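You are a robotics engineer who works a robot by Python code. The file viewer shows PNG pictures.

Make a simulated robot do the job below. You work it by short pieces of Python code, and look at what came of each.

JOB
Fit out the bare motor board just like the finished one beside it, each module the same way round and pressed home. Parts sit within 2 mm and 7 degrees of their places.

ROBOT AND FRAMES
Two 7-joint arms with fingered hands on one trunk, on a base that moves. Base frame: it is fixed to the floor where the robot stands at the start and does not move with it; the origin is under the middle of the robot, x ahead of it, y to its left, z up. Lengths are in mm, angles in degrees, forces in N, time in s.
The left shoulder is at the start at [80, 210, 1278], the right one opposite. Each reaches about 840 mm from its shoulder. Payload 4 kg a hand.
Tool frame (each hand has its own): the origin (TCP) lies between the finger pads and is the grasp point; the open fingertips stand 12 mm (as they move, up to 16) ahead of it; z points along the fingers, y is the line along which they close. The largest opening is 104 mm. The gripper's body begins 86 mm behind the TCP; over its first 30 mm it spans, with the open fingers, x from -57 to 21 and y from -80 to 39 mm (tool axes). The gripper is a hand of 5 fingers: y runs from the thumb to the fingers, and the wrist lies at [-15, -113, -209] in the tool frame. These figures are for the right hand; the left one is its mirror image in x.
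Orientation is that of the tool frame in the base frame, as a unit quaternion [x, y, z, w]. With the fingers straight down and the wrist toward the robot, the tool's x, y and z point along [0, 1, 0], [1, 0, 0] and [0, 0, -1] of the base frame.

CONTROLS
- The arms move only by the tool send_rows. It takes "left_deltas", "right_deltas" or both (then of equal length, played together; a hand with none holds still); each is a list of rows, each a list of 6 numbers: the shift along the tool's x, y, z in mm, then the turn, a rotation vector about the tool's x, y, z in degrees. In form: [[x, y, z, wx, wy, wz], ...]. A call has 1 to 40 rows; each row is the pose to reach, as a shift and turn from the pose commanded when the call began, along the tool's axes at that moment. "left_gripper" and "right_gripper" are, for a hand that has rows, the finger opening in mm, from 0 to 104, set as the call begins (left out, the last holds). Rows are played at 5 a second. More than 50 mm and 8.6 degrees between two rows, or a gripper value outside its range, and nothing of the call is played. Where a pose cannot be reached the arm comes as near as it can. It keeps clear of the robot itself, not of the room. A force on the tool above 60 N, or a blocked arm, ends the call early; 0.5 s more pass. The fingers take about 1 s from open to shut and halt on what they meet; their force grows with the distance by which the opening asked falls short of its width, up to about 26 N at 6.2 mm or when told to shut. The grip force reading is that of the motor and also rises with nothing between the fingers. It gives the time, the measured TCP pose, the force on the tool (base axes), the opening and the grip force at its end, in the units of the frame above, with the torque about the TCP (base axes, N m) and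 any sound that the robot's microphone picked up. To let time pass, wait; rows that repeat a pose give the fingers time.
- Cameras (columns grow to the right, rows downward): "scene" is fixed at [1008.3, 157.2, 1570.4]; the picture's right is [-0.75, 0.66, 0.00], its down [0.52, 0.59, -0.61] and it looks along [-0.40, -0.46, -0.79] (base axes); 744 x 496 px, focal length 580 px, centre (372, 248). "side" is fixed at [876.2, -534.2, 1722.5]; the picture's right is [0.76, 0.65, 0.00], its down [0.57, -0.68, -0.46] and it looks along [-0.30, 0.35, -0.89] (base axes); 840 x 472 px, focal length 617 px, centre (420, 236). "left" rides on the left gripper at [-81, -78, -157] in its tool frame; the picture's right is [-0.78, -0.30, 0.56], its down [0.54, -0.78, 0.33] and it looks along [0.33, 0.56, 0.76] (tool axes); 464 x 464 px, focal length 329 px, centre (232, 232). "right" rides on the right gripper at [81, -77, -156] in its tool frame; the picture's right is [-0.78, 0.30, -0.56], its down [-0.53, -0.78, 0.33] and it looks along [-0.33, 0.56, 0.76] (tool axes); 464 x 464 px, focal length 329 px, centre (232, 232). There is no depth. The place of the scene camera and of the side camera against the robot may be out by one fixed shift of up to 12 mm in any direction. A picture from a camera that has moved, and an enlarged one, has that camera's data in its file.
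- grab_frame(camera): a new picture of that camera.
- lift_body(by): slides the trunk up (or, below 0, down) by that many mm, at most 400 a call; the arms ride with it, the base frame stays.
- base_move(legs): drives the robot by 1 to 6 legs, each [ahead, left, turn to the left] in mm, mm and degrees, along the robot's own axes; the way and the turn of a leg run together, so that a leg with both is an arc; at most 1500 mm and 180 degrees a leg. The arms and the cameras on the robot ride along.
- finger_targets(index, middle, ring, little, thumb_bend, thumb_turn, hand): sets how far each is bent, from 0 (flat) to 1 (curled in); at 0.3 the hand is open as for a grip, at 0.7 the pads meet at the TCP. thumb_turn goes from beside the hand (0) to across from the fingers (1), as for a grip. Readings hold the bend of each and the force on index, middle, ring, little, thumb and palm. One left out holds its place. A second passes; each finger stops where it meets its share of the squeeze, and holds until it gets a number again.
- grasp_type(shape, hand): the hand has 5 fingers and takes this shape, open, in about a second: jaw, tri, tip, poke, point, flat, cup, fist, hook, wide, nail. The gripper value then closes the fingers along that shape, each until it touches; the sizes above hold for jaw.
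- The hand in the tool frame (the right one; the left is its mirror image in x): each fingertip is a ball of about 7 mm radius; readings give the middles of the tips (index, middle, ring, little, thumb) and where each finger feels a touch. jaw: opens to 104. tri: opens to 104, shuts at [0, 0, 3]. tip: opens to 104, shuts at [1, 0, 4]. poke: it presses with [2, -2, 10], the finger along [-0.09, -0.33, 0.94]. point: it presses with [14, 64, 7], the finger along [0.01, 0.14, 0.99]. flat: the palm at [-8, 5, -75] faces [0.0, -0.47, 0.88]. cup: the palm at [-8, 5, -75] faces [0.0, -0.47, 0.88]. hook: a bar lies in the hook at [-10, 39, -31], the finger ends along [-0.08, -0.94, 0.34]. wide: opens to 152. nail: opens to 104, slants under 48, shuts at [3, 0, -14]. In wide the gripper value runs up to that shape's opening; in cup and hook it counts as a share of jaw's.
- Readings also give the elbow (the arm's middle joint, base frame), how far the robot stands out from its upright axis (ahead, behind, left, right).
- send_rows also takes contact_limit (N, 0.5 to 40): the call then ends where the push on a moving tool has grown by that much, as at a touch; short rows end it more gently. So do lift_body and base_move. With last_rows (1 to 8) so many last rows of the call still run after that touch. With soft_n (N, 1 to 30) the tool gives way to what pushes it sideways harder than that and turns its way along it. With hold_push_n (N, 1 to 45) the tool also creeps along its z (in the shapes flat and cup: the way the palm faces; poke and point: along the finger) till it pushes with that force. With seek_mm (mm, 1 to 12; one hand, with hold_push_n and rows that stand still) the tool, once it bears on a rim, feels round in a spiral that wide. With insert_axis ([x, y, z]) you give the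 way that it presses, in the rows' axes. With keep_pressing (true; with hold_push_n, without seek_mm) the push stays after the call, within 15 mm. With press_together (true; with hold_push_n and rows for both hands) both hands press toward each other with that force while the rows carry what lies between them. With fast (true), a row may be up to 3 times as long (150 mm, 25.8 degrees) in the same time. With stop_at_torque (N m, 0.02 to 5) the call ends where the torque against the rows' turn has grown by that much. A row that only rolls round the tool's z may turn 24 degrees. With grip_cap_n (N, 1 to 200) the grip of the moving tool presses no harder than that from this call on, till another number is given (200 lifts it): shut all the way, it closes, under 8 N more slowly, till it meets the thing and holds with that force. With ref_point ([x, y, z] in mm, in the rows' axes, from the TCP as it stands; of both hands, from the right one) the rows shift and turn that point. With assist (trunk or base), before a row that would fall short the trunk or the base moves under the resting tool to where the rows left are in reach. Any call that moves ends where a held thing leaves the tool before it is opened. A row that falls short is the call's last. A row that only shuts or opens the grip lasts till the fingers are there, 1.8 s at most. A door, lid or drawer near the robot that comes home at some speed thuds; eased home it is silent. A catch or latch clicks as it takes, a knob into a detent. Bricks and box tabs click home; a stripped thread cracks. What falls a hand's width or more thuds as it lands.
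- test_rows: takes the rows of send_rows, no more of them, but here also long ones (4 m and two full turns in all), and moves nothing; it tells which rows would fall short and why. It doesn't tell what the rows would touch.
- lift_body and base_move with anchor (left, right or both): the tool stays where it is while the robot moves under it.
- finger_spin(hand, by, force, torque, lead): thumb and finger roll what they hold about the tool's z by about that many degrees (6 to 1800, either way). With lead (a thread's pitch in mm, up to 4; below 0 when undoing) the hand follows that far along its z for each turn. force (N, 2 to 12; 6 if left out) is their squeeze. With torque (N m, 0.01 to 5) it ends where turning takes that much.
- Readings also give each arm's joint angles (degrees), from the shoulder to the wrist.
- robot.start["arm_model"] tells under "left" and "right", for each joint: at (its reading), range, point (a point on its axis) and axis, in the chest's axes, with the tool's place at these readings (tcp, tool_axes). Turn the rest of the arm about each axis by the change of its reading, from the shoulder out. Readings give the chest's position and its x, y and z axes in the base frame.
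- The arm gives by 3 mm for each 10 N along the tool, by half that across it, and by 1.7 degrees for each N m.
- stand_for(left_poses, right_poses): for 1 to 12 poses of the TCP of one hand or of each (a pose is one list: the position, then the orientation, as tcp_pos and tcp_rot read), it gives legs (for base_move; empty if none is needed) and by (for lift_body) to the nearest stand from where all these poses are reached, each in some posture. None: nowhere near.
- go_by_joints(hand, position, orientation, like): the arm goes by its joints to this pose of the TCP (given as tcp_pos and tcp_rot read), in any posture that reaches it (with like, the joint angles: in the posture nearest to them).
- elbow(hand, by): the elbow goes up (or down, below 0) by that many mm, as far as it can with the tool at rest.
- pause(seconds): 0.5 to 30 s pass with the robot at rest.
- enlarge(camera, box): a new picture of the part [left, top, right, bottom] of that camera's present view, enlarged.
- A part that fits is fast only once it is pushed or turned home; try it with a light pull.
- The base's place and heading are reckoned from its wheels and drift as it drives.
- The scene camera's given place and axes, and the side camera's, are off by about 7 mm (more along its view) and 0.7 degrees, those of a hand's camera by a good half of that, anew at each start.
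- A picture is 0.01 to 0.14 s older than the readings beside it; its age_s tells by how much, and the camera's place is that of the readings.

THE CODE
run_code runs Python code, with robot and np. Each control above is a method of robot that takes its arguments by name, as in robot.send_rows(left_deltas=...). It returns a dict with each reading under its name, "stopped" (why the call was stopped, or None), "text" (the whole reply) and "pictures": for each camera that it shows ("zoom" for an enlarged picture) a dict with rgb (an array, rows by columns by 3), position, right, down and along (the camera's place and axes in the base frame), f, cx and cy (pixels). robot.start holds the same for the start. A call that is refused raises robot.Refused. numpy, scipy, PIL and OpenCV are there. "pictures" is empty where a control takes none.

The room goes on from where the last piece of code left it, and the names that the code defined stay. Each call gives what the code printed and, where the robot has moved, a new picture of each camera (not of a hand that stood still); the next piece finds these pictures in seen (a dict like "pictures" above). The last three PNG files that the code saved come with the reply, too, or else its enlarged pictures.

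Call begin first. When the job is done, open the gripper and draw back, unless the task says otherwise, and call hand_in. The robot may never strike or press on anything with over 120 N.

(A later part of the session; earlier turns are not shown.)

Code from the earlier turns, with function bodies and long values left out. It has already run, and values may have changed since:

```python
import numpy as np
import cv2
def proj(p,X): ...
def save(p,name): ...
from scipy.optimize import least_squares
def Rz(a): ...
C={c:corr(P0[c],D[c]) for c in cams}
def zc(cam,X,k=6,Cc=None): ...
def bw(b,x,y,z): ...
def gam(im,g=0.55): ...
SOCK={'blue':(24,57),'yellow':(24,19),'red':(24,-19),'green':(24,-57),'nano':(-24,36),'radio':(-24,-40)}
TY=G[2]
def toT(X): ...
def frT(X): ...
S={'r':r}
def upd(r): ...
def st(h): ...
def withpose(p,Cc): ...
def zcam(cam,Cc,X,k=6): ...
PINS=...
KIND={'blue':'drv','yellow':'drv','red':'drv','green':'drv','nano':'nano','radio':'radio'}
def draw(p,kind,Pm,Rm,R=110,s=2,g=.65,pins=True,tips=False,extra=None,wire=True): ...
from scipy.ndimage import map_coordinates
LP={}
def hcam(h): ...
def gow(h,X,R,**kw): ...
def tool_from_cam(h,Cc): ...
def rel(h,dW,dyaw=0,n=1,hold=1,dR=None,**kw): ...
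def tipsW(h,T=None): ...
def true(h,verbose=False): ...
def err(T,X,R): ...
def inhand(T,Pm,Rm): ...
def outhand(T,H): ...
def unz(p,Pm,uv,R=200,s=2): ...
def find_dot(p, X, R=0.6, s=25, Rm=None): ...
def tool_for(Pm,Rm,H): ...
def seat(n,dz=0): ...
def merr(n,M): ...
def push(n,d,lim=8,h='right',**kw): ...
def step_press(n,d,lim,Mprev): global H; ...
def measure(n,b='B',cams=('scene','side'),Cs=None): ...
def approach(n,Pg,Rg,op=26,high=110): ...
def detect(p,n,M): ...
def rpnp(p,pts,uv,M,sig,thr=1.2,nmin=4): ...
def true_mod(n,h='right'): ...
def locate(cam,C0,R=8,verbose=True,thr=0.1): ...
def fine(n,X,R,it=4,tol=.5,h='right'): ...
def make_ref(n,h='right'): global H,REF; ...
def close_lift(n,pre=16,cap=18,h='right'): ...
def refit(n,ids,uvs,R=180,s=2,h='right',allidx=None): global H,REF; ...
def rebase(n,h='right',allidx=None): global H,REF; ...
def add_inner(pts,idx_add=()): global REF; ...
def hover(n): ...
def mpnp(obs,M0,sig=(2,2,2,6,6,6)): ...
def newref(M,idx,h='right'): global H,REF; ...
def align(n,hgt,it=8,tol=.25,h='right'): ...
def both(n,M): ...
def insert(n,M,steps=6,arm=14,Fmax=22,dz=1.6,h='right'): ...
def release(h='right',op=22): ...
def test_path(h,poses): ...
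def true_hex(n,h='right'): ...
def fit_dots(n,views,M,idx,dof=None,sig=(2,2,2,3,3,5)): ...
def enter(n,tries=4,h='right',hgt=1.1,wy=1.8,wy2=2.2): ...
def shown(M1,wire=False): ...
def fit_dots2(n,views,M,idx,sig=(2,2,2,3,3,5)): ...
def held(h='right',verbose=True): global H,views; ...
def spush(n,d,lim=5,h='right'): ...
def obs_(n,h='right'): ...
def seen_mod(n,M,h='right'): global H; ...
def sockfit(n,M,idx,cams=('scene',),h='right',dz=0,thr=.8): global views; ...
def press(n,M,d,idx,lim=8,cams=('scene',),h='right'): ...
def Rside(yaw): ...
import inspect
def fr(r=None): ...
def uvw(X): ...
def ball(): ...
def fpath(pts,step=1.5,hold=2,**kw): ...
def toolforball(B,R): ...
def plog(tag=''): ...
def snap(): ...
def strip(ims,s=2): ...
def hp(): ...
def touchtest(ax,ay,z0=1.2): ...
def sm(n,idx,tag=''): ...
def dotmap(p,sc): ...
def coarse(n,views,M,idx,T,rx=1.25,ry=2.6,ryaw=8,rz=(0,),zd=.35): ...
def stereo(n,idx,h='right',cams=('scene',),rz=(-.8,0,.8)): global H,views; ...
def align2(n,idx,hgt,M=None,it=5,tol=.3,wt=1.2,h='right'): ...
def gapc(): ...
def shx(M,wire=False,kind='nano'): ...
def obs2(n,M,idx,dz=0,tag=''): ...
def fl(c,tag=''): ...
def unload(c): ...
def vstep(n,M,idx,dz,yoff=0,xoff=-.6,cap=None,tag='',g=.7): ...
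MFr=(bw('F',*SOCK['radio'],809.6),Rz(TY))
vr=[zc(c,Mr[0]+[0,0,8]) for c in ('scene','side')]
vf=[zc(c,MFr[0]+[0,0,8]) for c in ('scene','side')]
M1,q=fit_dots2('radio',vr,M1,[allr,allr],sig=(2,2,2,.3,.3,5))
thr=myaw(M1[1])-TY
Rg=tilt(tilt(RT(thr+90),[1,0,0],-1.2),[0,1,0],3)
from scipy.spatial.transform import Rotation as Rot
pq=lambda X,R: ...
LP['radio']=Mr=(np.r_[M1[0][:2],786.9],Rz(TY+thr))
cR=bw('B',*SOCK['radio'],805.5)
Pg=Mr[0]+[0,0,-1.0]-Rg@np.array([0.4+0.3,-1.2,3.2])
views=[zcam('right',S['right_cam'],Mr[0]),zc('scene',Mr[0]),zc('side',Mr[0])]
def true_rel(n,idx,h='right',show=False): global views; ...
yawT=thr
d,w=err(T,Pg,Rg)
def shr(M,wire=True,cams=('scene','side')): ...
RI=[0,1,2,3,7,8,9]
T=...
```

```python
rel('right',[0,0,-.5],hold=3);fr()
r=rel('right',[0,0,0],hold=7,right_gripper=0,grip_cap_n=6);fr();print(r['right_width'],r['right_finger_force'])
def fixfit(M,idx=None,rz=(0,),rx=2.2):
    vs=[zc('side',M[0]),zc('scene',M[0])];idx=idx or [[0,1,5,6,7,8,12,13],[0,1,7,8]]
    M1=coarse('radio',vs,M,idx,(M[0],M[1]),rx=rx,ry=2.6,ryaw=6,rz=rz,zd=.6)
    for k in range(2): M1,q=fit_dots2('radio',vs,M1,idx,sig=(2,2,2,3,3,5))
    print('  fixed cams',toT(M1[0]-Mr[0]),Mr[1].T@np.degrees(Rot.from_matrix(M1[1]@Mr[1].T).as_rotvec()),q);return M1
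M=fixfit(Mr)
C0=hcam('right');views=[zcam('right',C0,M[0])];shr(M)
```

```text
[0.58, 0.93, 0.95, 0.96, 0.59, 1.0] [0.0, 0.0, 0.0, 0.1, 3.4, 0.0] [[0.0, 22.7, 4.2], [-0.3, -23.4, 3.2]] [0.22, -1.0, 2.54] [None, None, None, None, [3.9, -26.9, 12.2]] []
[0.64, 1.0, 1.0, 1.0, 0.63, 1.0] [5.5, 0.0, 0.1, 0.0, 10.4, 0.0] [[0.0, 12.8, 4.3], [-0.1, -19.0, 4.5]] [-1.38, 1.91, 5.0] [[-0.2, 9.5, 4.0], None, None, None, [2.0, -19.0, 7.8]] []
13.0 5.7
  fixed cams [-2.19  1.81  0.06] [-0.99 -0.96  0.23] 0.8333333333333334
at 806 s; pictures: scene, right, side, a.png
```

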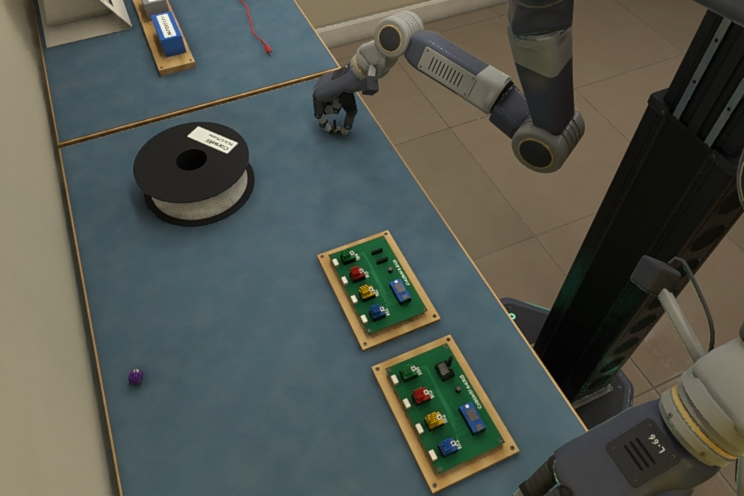

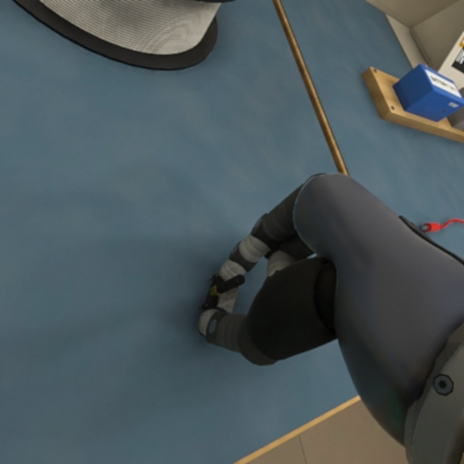

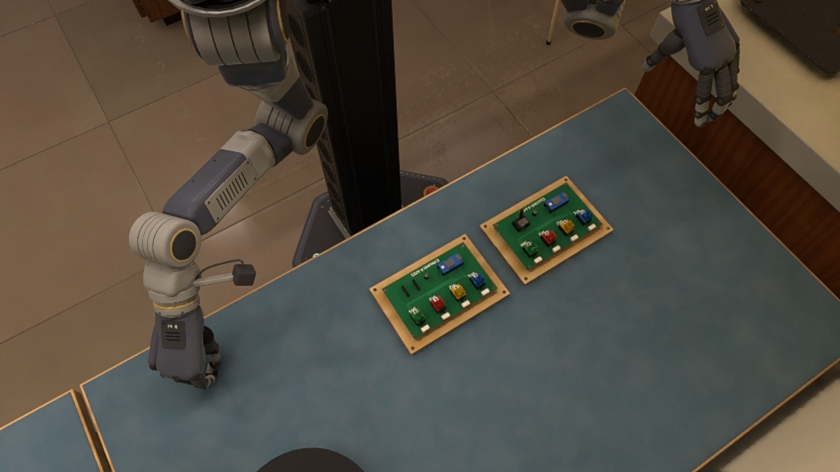

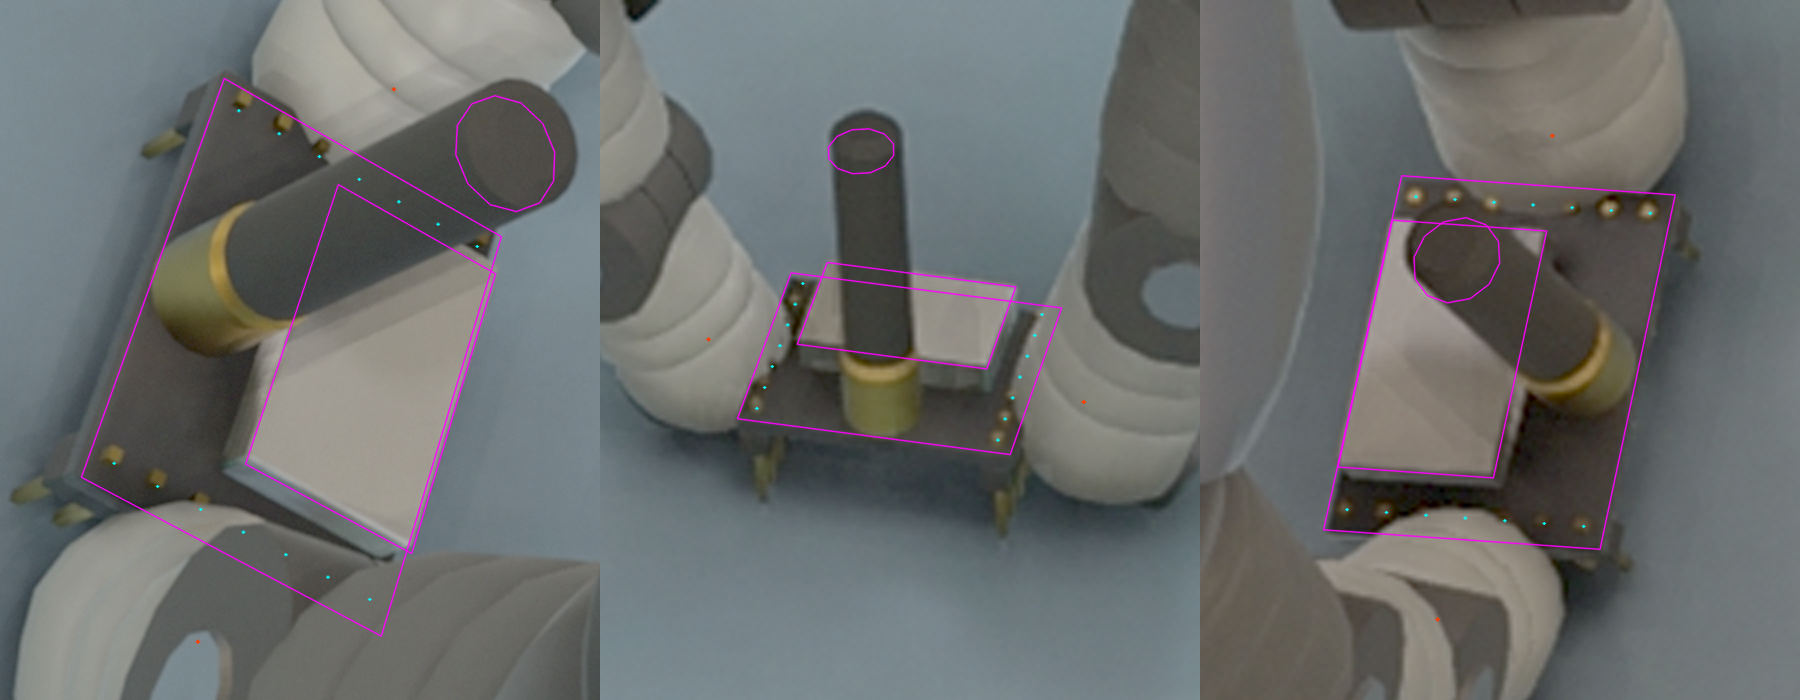

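```python
rel('right',[0,0,6],n=3,hold=1);fr()
M=fixfit((M[0]+[0,0,3],M[1]),rz=(-1,0,1),rx=1.2)
for k in range(2):
    upd(robot.pause(seconds=1.5));M=fixfit(M,rz=(-.5,0,.5),rx=1.2);fr()
C0=hcam('right');T=tool_from_cam('right',C0);S['right_true']=T;views=[zcam('right',C0,M[0])];shr(M);print(inhand(T,*M))
```

```text
[0.63, 1.0, 1.0, 1.0, 0.64, 1.0] [6.9, 0.0, 0.0, 0.0, 7.0, 0.0] [[0.9, 15.0, 4.7], [-0.3, -19.5, 3.4]] [0.0, -0.2, 0.5] [[1.0, 9.7, 5.0], None, None, None, [-0.8, -12.8, 4.5]] []
  fixed cams [-0.64 -0.37  2.09] [-1.25 -1.49  0.33] 0.7916666666666666
  fixed cams [-0.74 -0.46  1.47] [-2.16 -0.45  0.65] 0.7916666666666666
[0.63, 1.0, 1.0, 1.0, 0.64, 1.0] [7.0, 0.1, 0.0, 0.0, 7.0, 0.1] [[0.9, 15.0, 4.7], [-0.3, -19.5, 3.4]] [0.01, 0.01, 0.01] [[1.8, 9.9, 5.4], None, None, None, [-0.4, -13.0, 3.7]] []
  fixed cams [-1.56 -0.82 -0.65] [-1.97 -1.56  0.53] 0.75
[0.63, 1.0, 1.0, 1.0, 0.64, 1.0] [7.0, 0.0, 0.0, 0.1, 7.1, 0.0] [[0.9, 15.0, 4.7], [-0.3, -19.5, 3.4]] [-0.09, 0.01, -0.13] [[1.7, 10.3, 4.5], None, None, None, [0.2, -13.0, 4.7]] []
(array([-0.62, -1.01,  8.97]), array([[-1.  ,  0.01,  0.07],
       [ 0.01,  1.  ,  0.05],
       [-0.07,  0.06, -1.  ]]))
at 811 s; pictures: scene, right, side, a.png
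```

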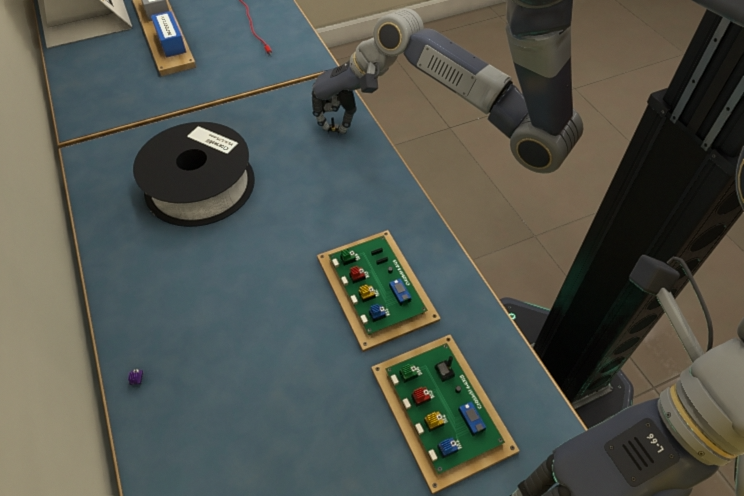

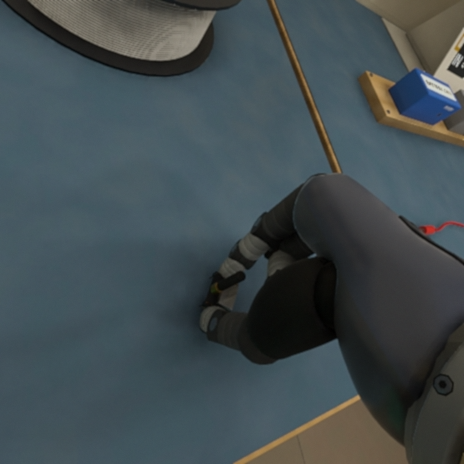

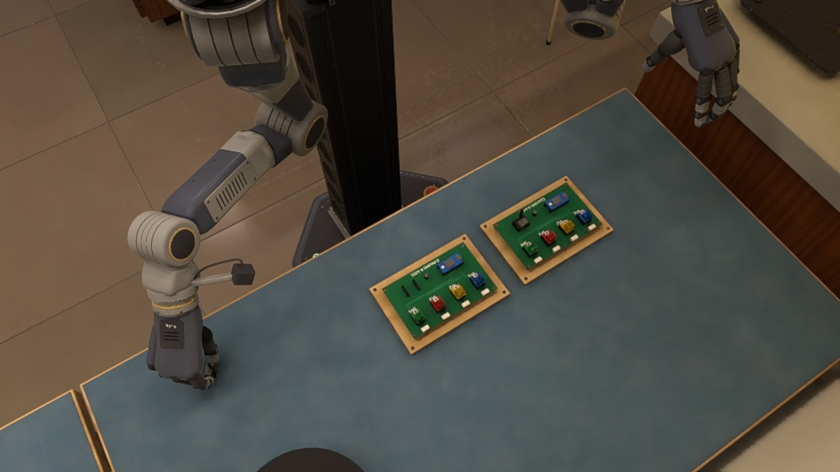

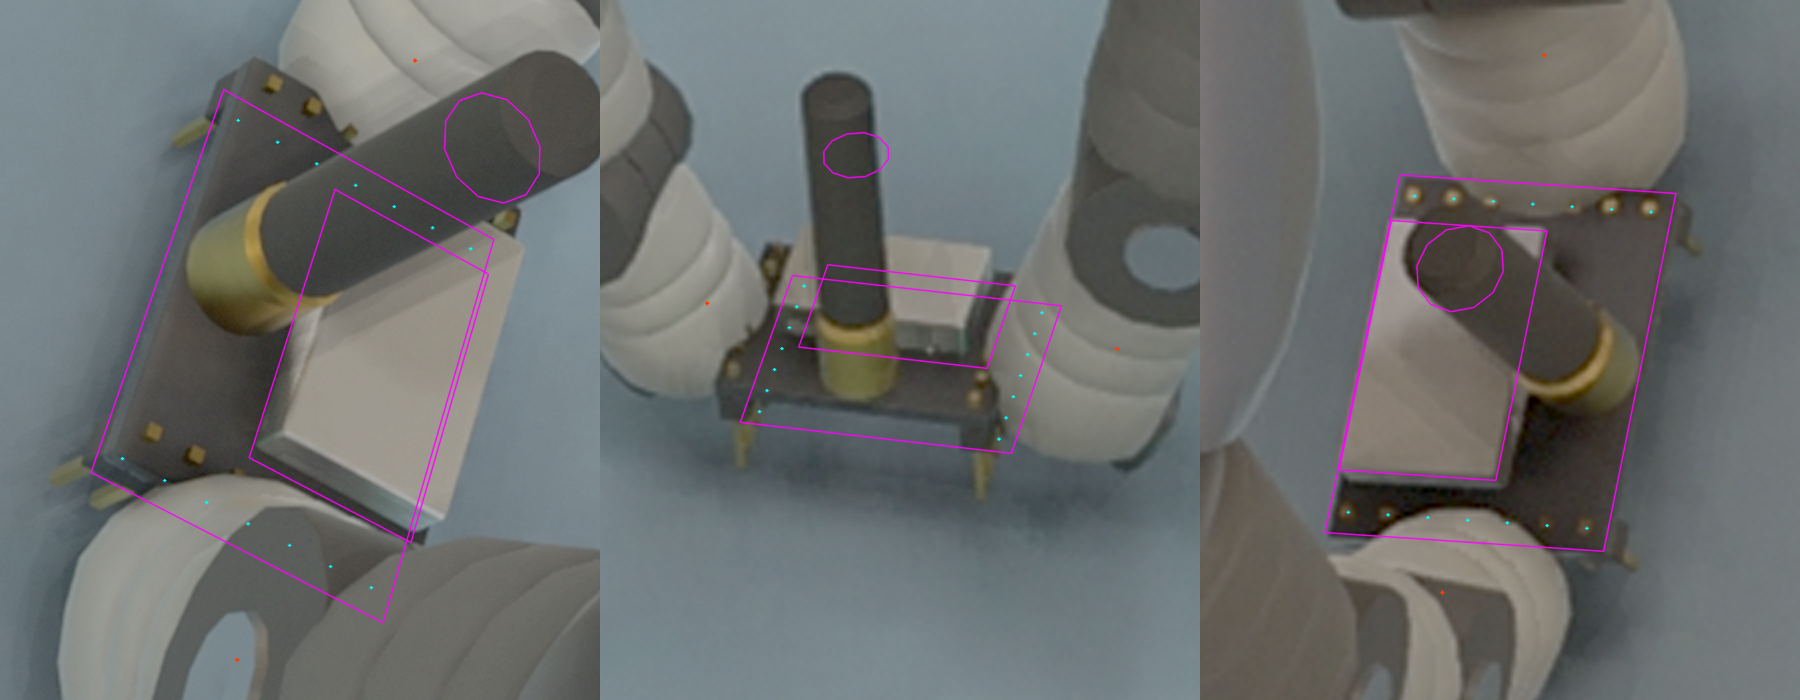

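```python
u=C['side']['position']-M[0];u/=np.linalg.norm(u)
M=(M[0]+u*5.3,Mr[1]);ii=[[0,1,5,6,7,8,12,13],[0,1,7,8,13]]
def fix2(M):
    vs=[zc('side',M[0]),zc('scene',M[0])];best=(M,0)
    for s_ in [0,-.8,.8]:
        M1=(M[0]+u*s_,M[1])
        for k in range(2): M1,q=fit_dots2('radio',vs,M1,ii,sig=(2,2,2,3,3,5))
        if q>best[1]: best=(M1,q)
        if q>.88: break
    M1,q=best;print('  fixed cams',toT(M1[0]-Mr[0]),Mr[1].T@np.degrees(Rot.from_matrix(M1[1]@Mr[1].T).as_rotvec()),q);return M1
M=fix2(M);pa=zcam('right',hcam('right'),M[0])
upd(robot.pause(seconds=2.5));M=fix2(M);fr()
C0=hcam('right');T=tool_from_cam('right',C0);S['right_true']=T;views=[zcam('right',C0,M[0])];shr(M);print(inhand(T,*M))
```

```text
fixed cams [0.72 0.01 5.03] [-1.01 -0.38  0.8 ] 0.8846153846153846
  fixed cams [0.41 0.15 4.95] [-1.33 -0.09 -0.06] 0.8461538461538461
[0.64, 1.0, 1.0, 1.0, 0.62, 1.0] [7.2, 0.0, 0.0, 0.0, 7.2, 0.0] [[-0.3, 14.3, 4.2], [0.6, -18.6, 2.4]] [0.01, 0.08, -0.11] [[0.2, 8.8, 3.7], None, None, None, [1.0, -13.4, 4.1]] []
(array([1.59, 0.11, 3.48]), array([[-1.  ,  0.  ,  0.05],
       [ 0.  ,  1.  ,  0.04],
       [-0.05,  0.04, -1.  ]]))
at 813 s; pictures: scene, side, a.png
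```

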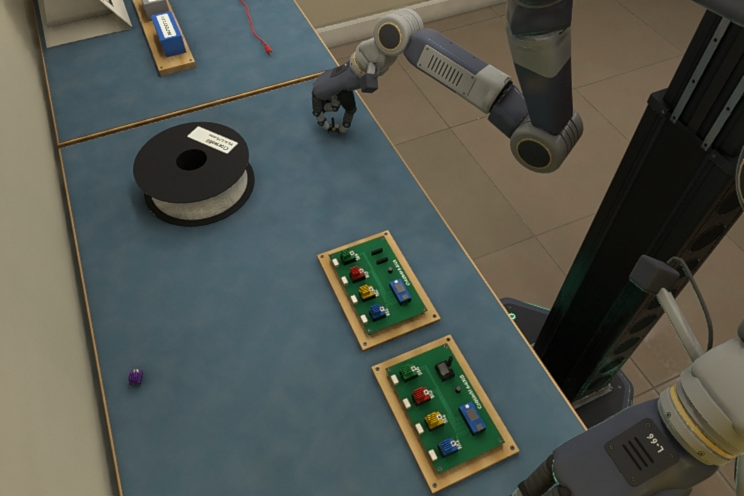

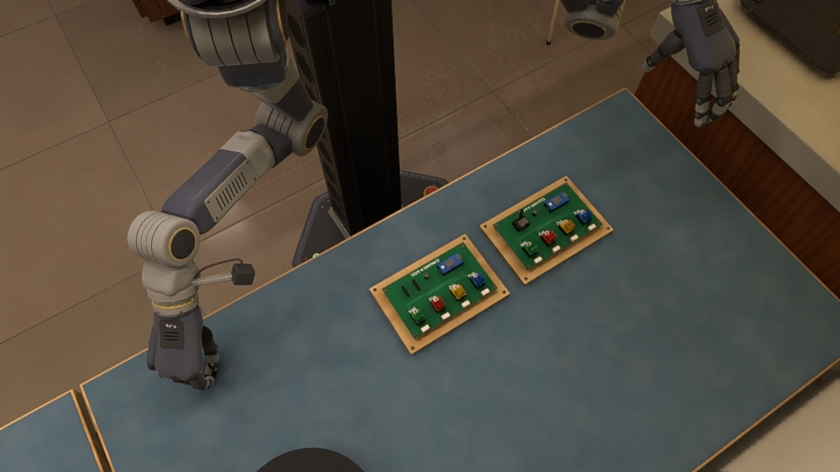

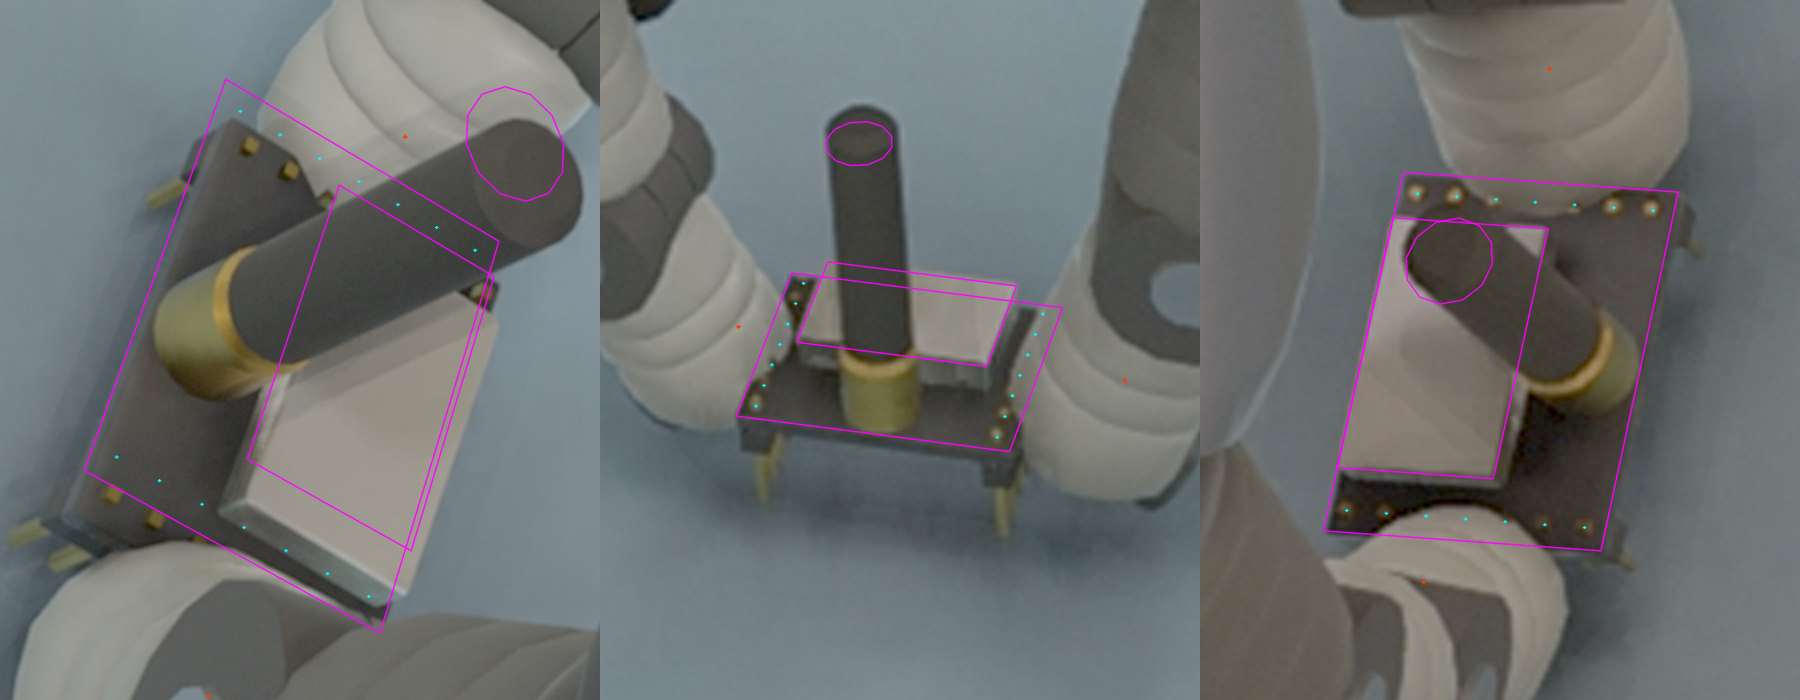

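```python
H=(np.array([0.5,-2.0,3.4]),inhand(T,*M)[1]);S['R0']=H[1].copy()
rel('right',[0,0,50],n=3,hold=0,grip_cap_n=6.5)
Xa,Ra=tool_for(frT([660,-235,850]),Rz(TY-63),H)
gow('right',Xa,Ra,step=25,astep=6,hold=0);st('right');fr()
X,R=tool_for(*seat('radio',45),H);gow('right',X,R,step=25,astep=6,hold=0);st('right');fr()
X,R=tool_for(*seat('radio',5.95+9),H);gow('right',X,R,step=10,contact_limit=3);st('right');fr()
T=true('right');M=outhand(T,H);print(S['right_n'],merr('radio',M))
views=[zcam('right',S['right_cam'],M[0])];shr(M)
```

```text
right T [ 661.71 -235.35  856.3 ] yaw 27.0 z [  1.98   6.76 -99.75] F [-0.1, -0.4, -0.7] w 13.8 5.9 q [17.4, -4.4, 32.6, 119.3, 42.9, -102.8, -60.9] elb [ 388.06 -119.23  909.7 ] chest z 1209.0
[0.63, 1.0, 1.0, 1.0, 0.64, 1.0] [7.2, 0.0, 0.1, 0.0, 7.2, 0.1] [[0.7, 14.1, 4.1], [1.4, -18.7, 3.6]] [-0.1, -0.4, -0.7] [[0.4, 9.7, 3.7], None, None, None, [1.6, -13.2, 4.7]] []
right T [674.11 -66.1  859.4 ] yaw 89.6 z [ -4.92   4.52 -99.78] F [-0.2, 0.8, 0.7] w 13.8 7.0 q [39.9, 8.4, -32.6, 109.5, 49.4, -115.1, -73.9] elb [ 439.42 -164.7   909.7 ] chest z 1209.9
[0.63, 1.0, 1.0, 1.0, 0.64, 1.0] [7.1, 0.1, 0.1, 0.0, 7.1, 0.1] [[0.7, 14.1, 4.1], [1.4, -18.7, 3.6]] [-0.2, 0.8, 0.7] [[0.2, 9.4, 4.3], None, None, None, [0.2, -12.7, 4.7]] []
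right T [675.62 -64.58 828.4 ] yaw 90.0 z [ -4.65   3.94 -99.81] F [0.1, -1.2, -1.0] w 13.8 7.3 q [40.2, 5.5, -32.7, 105.9, 45.6, -111.8, -79.7] elb [ 424.75 -159.32  905.5 ] chest z 1209.9
[0.63, 1.0, 1.0, 1.0, 0.64, 1.0] [7.2, 0.0, 0.0, 0.1, 7.2, 0.0] [[0.7, 14.1, 4.1], [1.4, -18.7, 3.6]] [0.1, -1.2, -1.0] [[1.2, 10.3, 4.0], None, None, None, [0.9, -12.7, 3.4]] []
10 (array([ 1.69, -0.64,  7.59]), array([-0.14, -0.07,  0.41]))
at 821 s; pictures: scene, right, side, a.png
```

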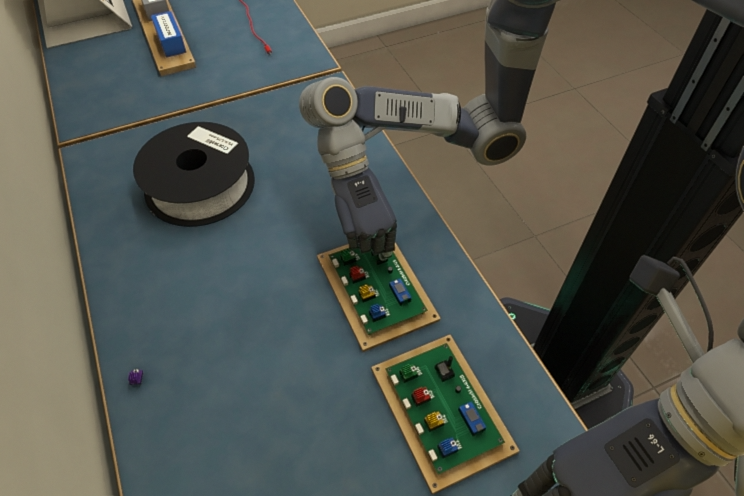

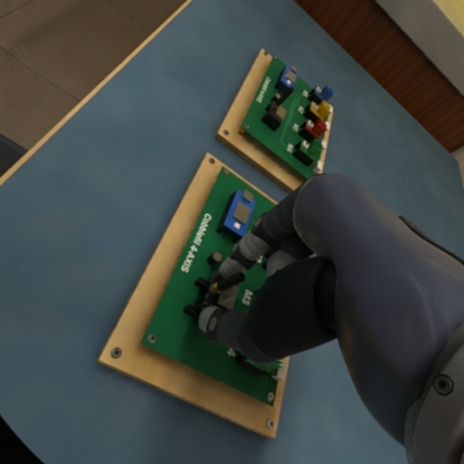

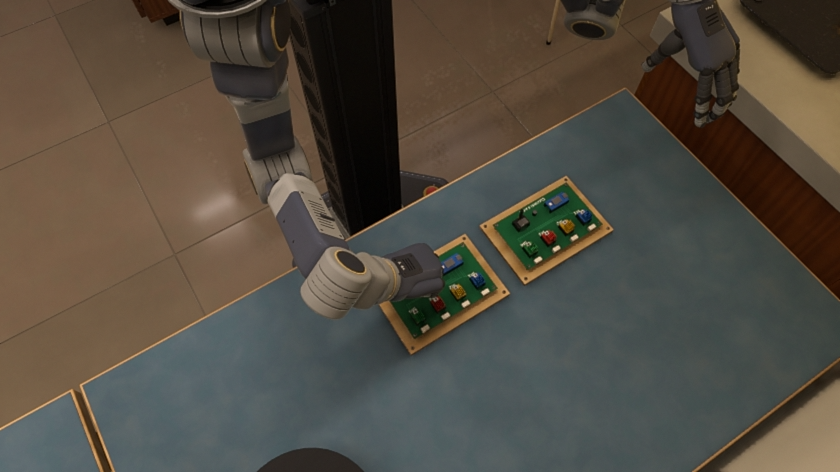

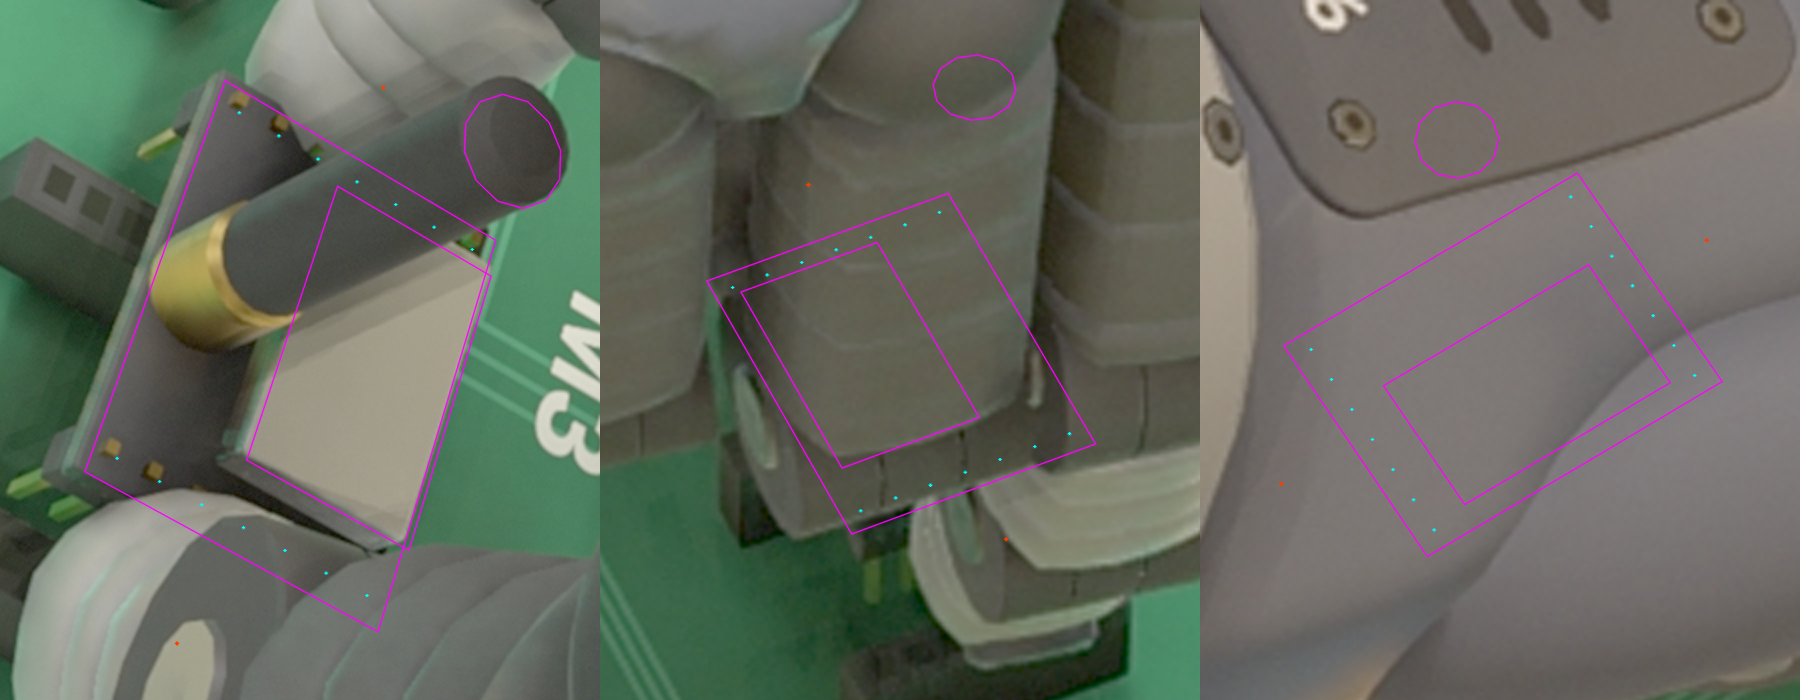

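```python
ANT=dict(r=2.8,h=28.3,x=-5.0)
def antpts(M,p,A=None):
    A=A or ANT;c=M[1].T@(p['position']-M[0])-[A['x'],0,0];a0=np.arctan2(c[1],c[0]);P=[];N=[]
    for s in (1,-1):
        n=np.array([np.cos(a0+s*np.pi/2),np.sin(a0+s*np.pi/2),0])
        for z in np.arange(9.5,26.6,1.): P.append(np.array([A['x'],0,z])+n*A['r']);N.append(n)
    for a in np.radians(np.arange(-50,51,8.)):
        n=np.array([np.cos(a0+np.pi+a),np.sin(a0+np.pi+a),0]);P.append(np.array([A['x'],0,A['h']])+n*A['r']);N.append(n)
    return np.array(P),np.array(N)
def antobs(M,p,rg=1.0):
    P,N=antpts(M,p);W=M[0]+P@M[1].T;uv=proj(p,W)
    tan=np.where((P[:,2]>27.5)[:,None],np.cross(N,[0,0,1]),[0,0,1.]);t=proj(p,W+tan@M[1].T*.1)-uv;t/=np.linalg.norm(t,axis=1)[:,None];nn=np.c_[-t[:,1],t[:,0]]
    nn*=np.sign(((proj(p,W+N@M[1].T*.1)-uv)*nn).sum(1))[:,None]
    if '_g' not in p: p['_g']=cv2.GaussianBlur(gam(p['rgb'],.6).astype(np.float32).mean(2),(0,0),.8)
    sc=p['f']/np.linalg.norm(M[0]-p['position']);ks=np.arange(-rg*sc-.5,rg*sc+.6,.25)
    q=uv[:,None]+nn[:,None]*ks[None,:,None]-.5;v=map_coordinates(p['_g'],[q[...,1],q[...,0]],order=1,mode='nearest')
    gr=v[:,4:]-v[:,:-4];kk=ks[2:-2];j=np.argmax(gr*np.exp(-.5*(kk/(rg*sc))**2),1);g=gr[np.arange(len(j)),j]
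    ok=(g>4)&(j>0)&(j<len(kk)-1)
    return P[ok],(uv+nn*kk[j][:,None])[ok],nn[ok],kk[j][ok]/sc,sc
for nm,vs,Mx in [('loose',vr,(M1[0],M1[1])),('F',vf,(MFr[0]+[0,0,.19],MFr[1]))]:
    for p in vs:
        P,uv,nn,e,sc=antobs(Mx,p);side=P[:,2]<27.5
        c=Mx[1].T@(p['position']-Mx[0]);sg=np.sign(np.cross(c,P-[-5,0,0])[:,2])
        print(nm,'sides',np.median(e[side&(sg>0)]).round(2),np.median(e[side&(sg<0)]).round(2),'top',np.median(e[~side]).round(2),len(P),'elev',np.degrees(np.arcsin(c[2]/np.linalg.norm(c))).round())
```

```text
loose sides -0.07 0.18 top 0.01 49 elev 41.0
loose sides 0.38 -0.24 top -0.17 42 elev 67.0
F sides 0.47 -0.37 top 0.62 49 elev 64.0
F sides -0.43 0.5 top 0.42 49 elev 60.0
at 821 s; pictures: none, as the robot has not moved
```

```python
sets=[(p,(M1[0],Rz(TY+thr))) for p in vr]+[(p,(MFr[0]+[0,0,.1],MFr[1])) for p in vf]
for it in range(3):
    ob=[(p,Mx,*antobs(Mx,p)) for p,Mx in sets]
    def f(x):
        out=[]
        for p,Mx,P,uv,nn,e,sc in ob:
            Q=P.copy();n=(P-[ANT['x'],0,0])*[1,1,0]/ANT['r'];Q=Q+n*x[1]+[x[0],0,0];Q[:,2]+=x[2]*(P[:,2]>27.5)
            out.append(((proj(p,Mx[0]+Q@Mx[1].T)-uv)*nn).sum(1)/sc)
        return np.concatenate(out)
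    s=least_squares(f,np.zeros(3),loss='cauchy',f_scale=.1);ANT['x']+=s.x[0];ANT['r']+=s.x[1];ANT['h']+=s.x[2];print(ANT,np.median(abs(s.fun)))
RD=[0,1,7,8,13]
def radfit(p,M,T=None,zp=None,piv=None,idx=None,it=3):
    idx=idx or RD;pts=np.array([(*PINS['radio'][i],.7) for i in idx])
    for k in range(it):
        uv=np.array([proj(p,find_dot(p,find_dot(p,M[0]+M[1]@a))) for a in pts]);P,ev,nn,e,sc=antobs(M,p,rg=[1.6,.8,.5][min(k,2)])
        ap=lambda x:(M[0]+x[:3],Rot.from_rotvec(np.radians(x[3:])).as_matrix()@M[1])
        def f(x):
            P_,R_=ap(x);o=[(proj(p,P_+pts@R_.T)-uv).ravel()/.6,((proj(p,P_+P@R_.T)-ev)*nn).sum(1)/1.5,x/[3,3,3,8,8,8]]
            if zp is not None: o.append([((P_-T[0])@T[1][:,2]-zp[0])/zp[1]])
            if piv is not None: o.append((P_+R_@np.array([0,0,-10.05])-piv)[:2]/.15)
            return np.concatenate(o)
        s=least_squares(f,np.zeros(6),loss='soft_l1');M=ap(s.x)
    nd=2*len(pts);S['q']=((abs(s.fun[:nd])<1.5).mean(),(abs(s.fun[nd:nd+len(P)])<1).sum()/47)
    return M
p=views[0];T=S['right_true']
Mc=coarse('radio',[p],M,[RD],T,rx=1.2,ry=1.6,ryaw=5,zd=.7)
for zp in [(3.4,.3),(3.4,5)]:
    Mx=radfit(p,Mc,T,zp);print(merr('radio',Mx),inhand(T,*Mx)[0],S['q'])
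M=radfit(p,Mc,T,(3.4,.3));H=inhand(T,*M)
def shh(M,n='radio',extra=()):
    p=views[0];c=bw('B',*SOCK[n],805.5);ex=[c+frT([x,y,0]) for x,y in PINS[n]]+[M[0]+M[1]@a for a in antpts(M,p)[0][::3]]+list(extra)
    a=draw(p,n,*M,R=200,s=2,g=.5,wire=False)
    b=draw(p,n,*M,R=200,s=2,g=.5,extra=ex,tips=True)
    save(np.hstack([a,b]),'a.png')
shh(M)
```

```text
{'r': np.float64(2.859416425162091), 'h': np.float64(28.707154391864645), 'x': np.float64(-5.519218467366423)} 0.056741869073377166
{'r': np.float64(2.8672556685830273), 'h': np.float64(28.757013638171824), 'x': np.float64(-5.545393052676817)} 0.05127281633695306
{'r': np.float64(2.8633672981229465), 'h': np.float64(28.760895013229693), 'x': np.float64(-5.54963110957474)} 0.06725693413243888
(array([ 1.23, -0.21,  7.92]), array([ 1.67, -0.1 , -0.36])) [ 0.98 -1.87  3.1 ] (np.float64(0.6), np.float64(0.6382978723404256))
(array([ 1.02, -0.45,  8.41]), array([ 1.74, -0.17, -0.21])) [ 1.22 -2.1   2.61] (np.float64(0.6), np.float64(0.6595744680851063))
at 821 s; pictures: a.png
```

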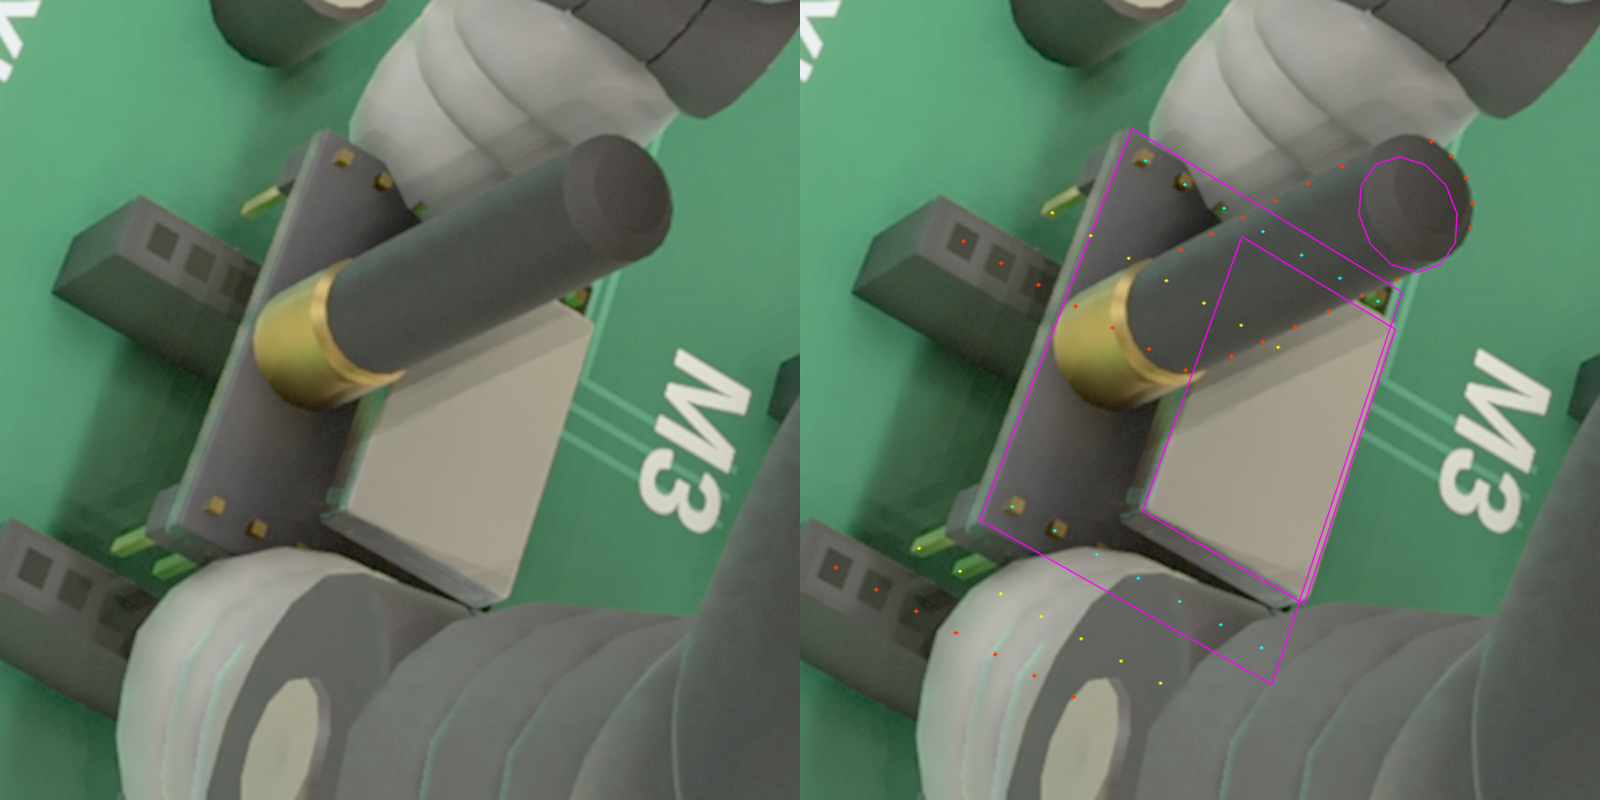

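```python
src=inspect.getsource(radfit).replace("ravel()/.6","ravel()/.35").replace("sum(1)/1.5","sum(1)/2.0");exec(src)
RD=[0,1,7,8]
ZP=[3.35,.25]
def rm(tag='',piv=False,zp=True):
    global H,views
    T=true('right');M=outhand(T,H);p=zcam('right',S['right_cam'],M[0]);views=[p]
    Mc=coarse('radio',[p],M,[RD],T,rx=1.25,ry=1.8,ryaw=6,zd=.7)
    M=radfit(p,Mc,T,tuple(ZP) if zp else None,piv=cR if piv else None);S['ok']=S['q'][0]>.6 and S['q'][1]>.5
    if S['ok']: H=inhand(T,*M)
    d,w=merr('radio',M);r=S['r']
    print(tag,'tips',d,'rot',w,'| H',inhand(T,*M)[0],np.degrees(Rot.from_matrix(inhand(T,*M)[1]@S['R0'].T).as_rotvec()),'q %.2f %.2f'%S['q'],'F',toT(r.get('right_mean force',r['right_force'])),r['right_finger forces'][0::4],[t[2] if t else None for t in (r.get('right_touch') or [None]*5)[0::4]],S['right_n']);return M
def align3(hgt,M=None,it=5,tol=.3,wt=1.2,h='right',n='radio'):
    for i in range(it+1):
        if M is None or i>0: M=rm(' ')
        d,w=merr(n,M)
        if not S['ok']: break
        if i==it or (np.linalg.norm(d[:2])<tol and abs(d[2]-hgt)<.6 and abs(w).max()<wt): break
        X,R=tool_for(*seat(n,hgt+5.95),H);dd,ww=err(S[h+'_true'],X,R)
        if abs(w).max()<wt*.8: ww=ww*0;dd=frT([-d[0],-d[1],hgt-d[2]])
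        g=1 if np.linalg.norm(dd[:2])>1.2 else .75
        rel(h,dd*[g,g,1 if abs(dd[2])>1.2 else .75],dR=ww,n=int(max(1,np.ceil(np.linalg.norm(dd)/4),np.ceil(np.linalg.norm(ww)/3))),hold=4)
    return M
M=align3(3.0,it=4);shh(M);st('right')
```

```text
tips [ 1.24 -0.05  7.29] rot [1.22 0.36 0.  ] | H [ 0.86 -1.65  3.73] [-1.37  0.41  0.36] q 0.88 0.66 F [ 0.45 -1.12 -1.  ] [7.2, 7.2] [4.0, 3.4] 10
  tips [-0.36  1.05  4.09] rot [ 0.54 -0.04  0.35] | H [ 1.06 -1.7   3.31] [-1.86  0.35 -0.07] q 0.50 0.66 F [-0.31  0.02 -0.21] [7.1, 7.2] [4.6, 4.0] 10
right T [673.51 -62.51 825.8 ] yaw 90.0 z [ -4.18   2.19 -99.89] F [-0.4, -0.6, -0.2] w 13.8 6.3 q [39.9, 4.7, -33.1, 106.4, 43.7, -111.1, -80.0] elb [ 423.   -155.05  908.  ] chest z 1209.9
at 823 s; pictures: scene, right, side, a.png
```

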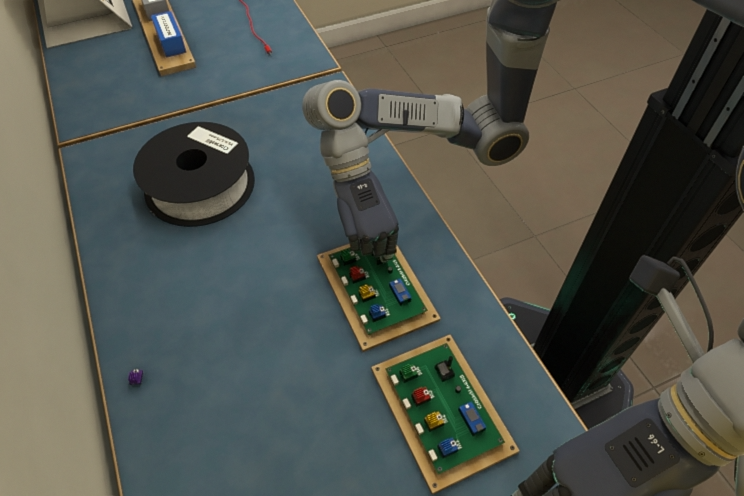

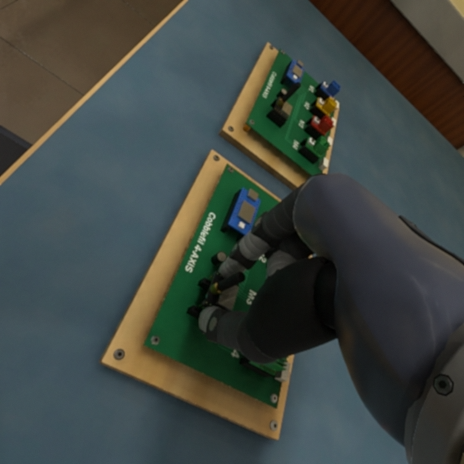

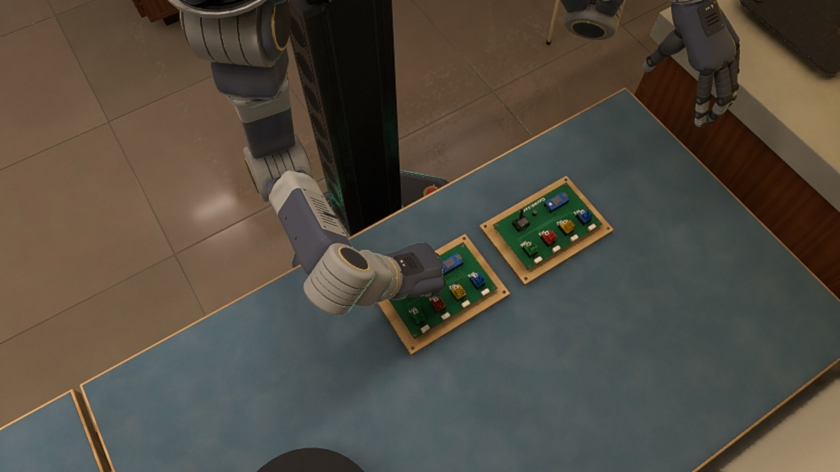

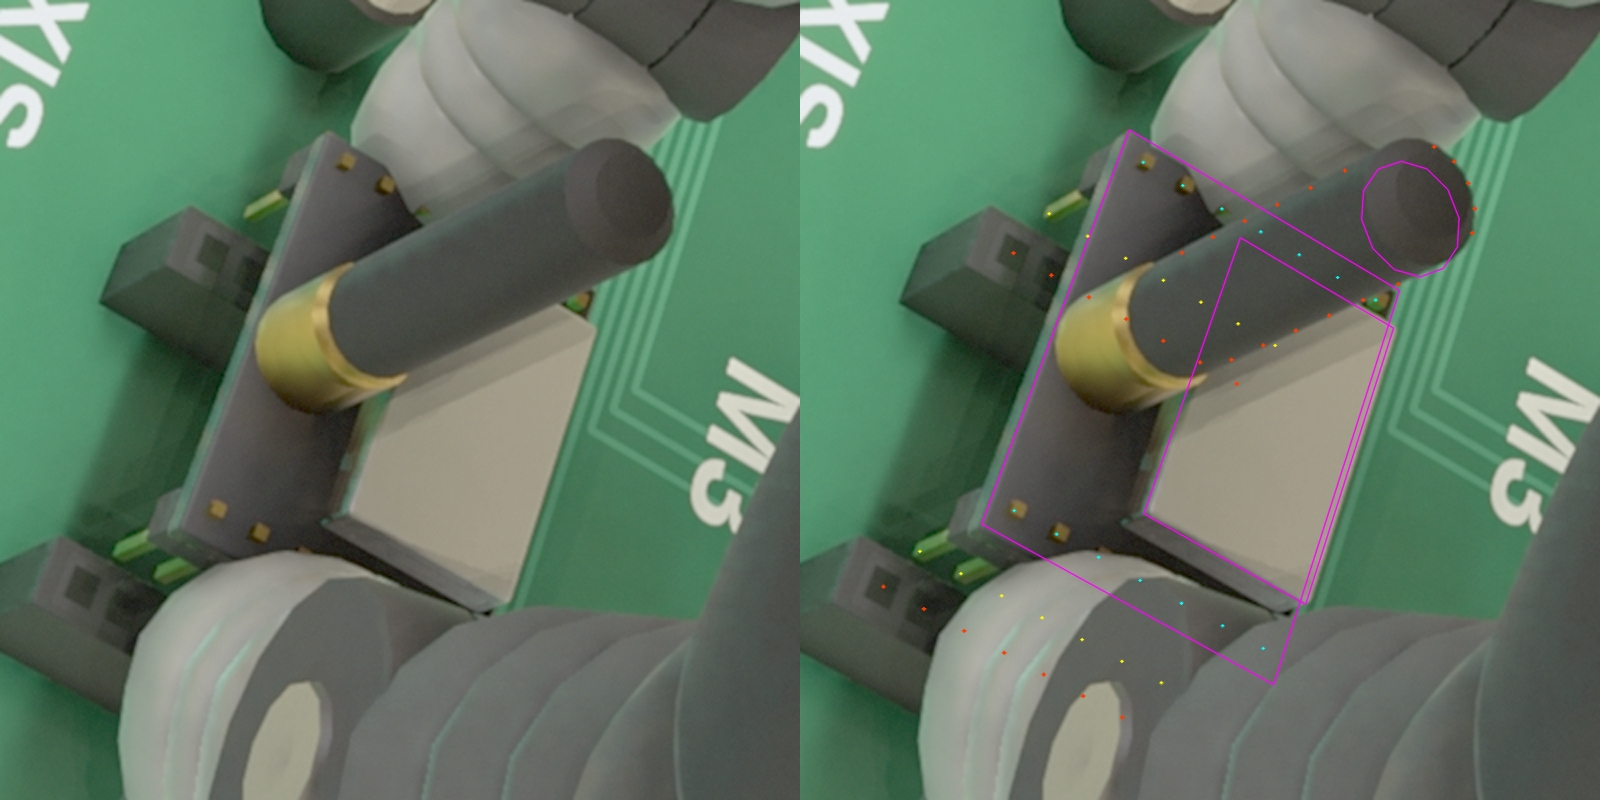

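```python
src=src.replace("(abs(s.fun[:nd])<1.5)","(abs(s.fun[:nd])<3.2)");exec(src)
# capacitor on the finished board from the side zoom taken earlier
pside=vf[1];uvc=unz(pside,MFr[0],[(1562-1200,484-400)],R=100,s=2)[0]
pS=zc('scene',bw('F',-24,-5,805));pD=zc('side',bw('F',-24,-5,805))
ex=[bw('F',x,y,808) for x in (-30,-25,-20) for y in (-15,-10,-5,0)]
a=np.hstack([draw(q,'radio',bw('F',-24,-5,805),Rz(TY),R=80,s=4,wire=False,extra=ex) for q in (pS,pD)]);save(a,'b.png')
M=align3(2.6,it=4);shh(M)
```

```text
tips [-0.35  1.04  4.1 ] rot [ 0.51 -0.07  0.31] | H [ 1.05 -1.71  3.3 ] [-1.83  0.32 -0.03] q 0.75 0.68 F [-0.31  0.02 -0.21] [7.1, 7.2] [4.6, 4.0] 10
  tips [-0.32 -0.42  2.74] rot [ 0.39 -0.04  0.46] | H [ 1.1  -1.73  3.28] [-1.71  0.34 -0.18] q 0.75 0.87 F [ 0.25 -0.25 -0.44] [7.2, 7.3] [4.0, 4.8] 10
  tips [-0.28 -0.45  2.78] rot [ 0.37 -0.09  0.36] | H [ 1.09 -1.75  3.26] [-1.69  0.3  -0.07] q 0.88 0.85 F [ 0.27 -0.23  0.19] [7.1, 7.3] [4.4, 4.1] 10
  tips [-0.35  0.49  2.33] rot [ 0.41 -0.02  0.47] | H [ 1.08 -1.72  3.31] [-1.72  0.36 -0.18] q 0.75 0.72 F [-0.06  0.07 -0.26] [7.3, 7.2] [4.1, 3.9] 10
  tips [-0.32  0.43  2.39] rot [ 0.39 -0.05  0.43] | H [ 1.1  -1.74  3.28] [-1.71  0.33 -0.14] q 0.75 0.85 F [-0.1  -0.28  0.06] [7.3, 7.1] [4.0, 3.8] 10
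at 827 s; pictures: scene, side, b.png, a.png
```

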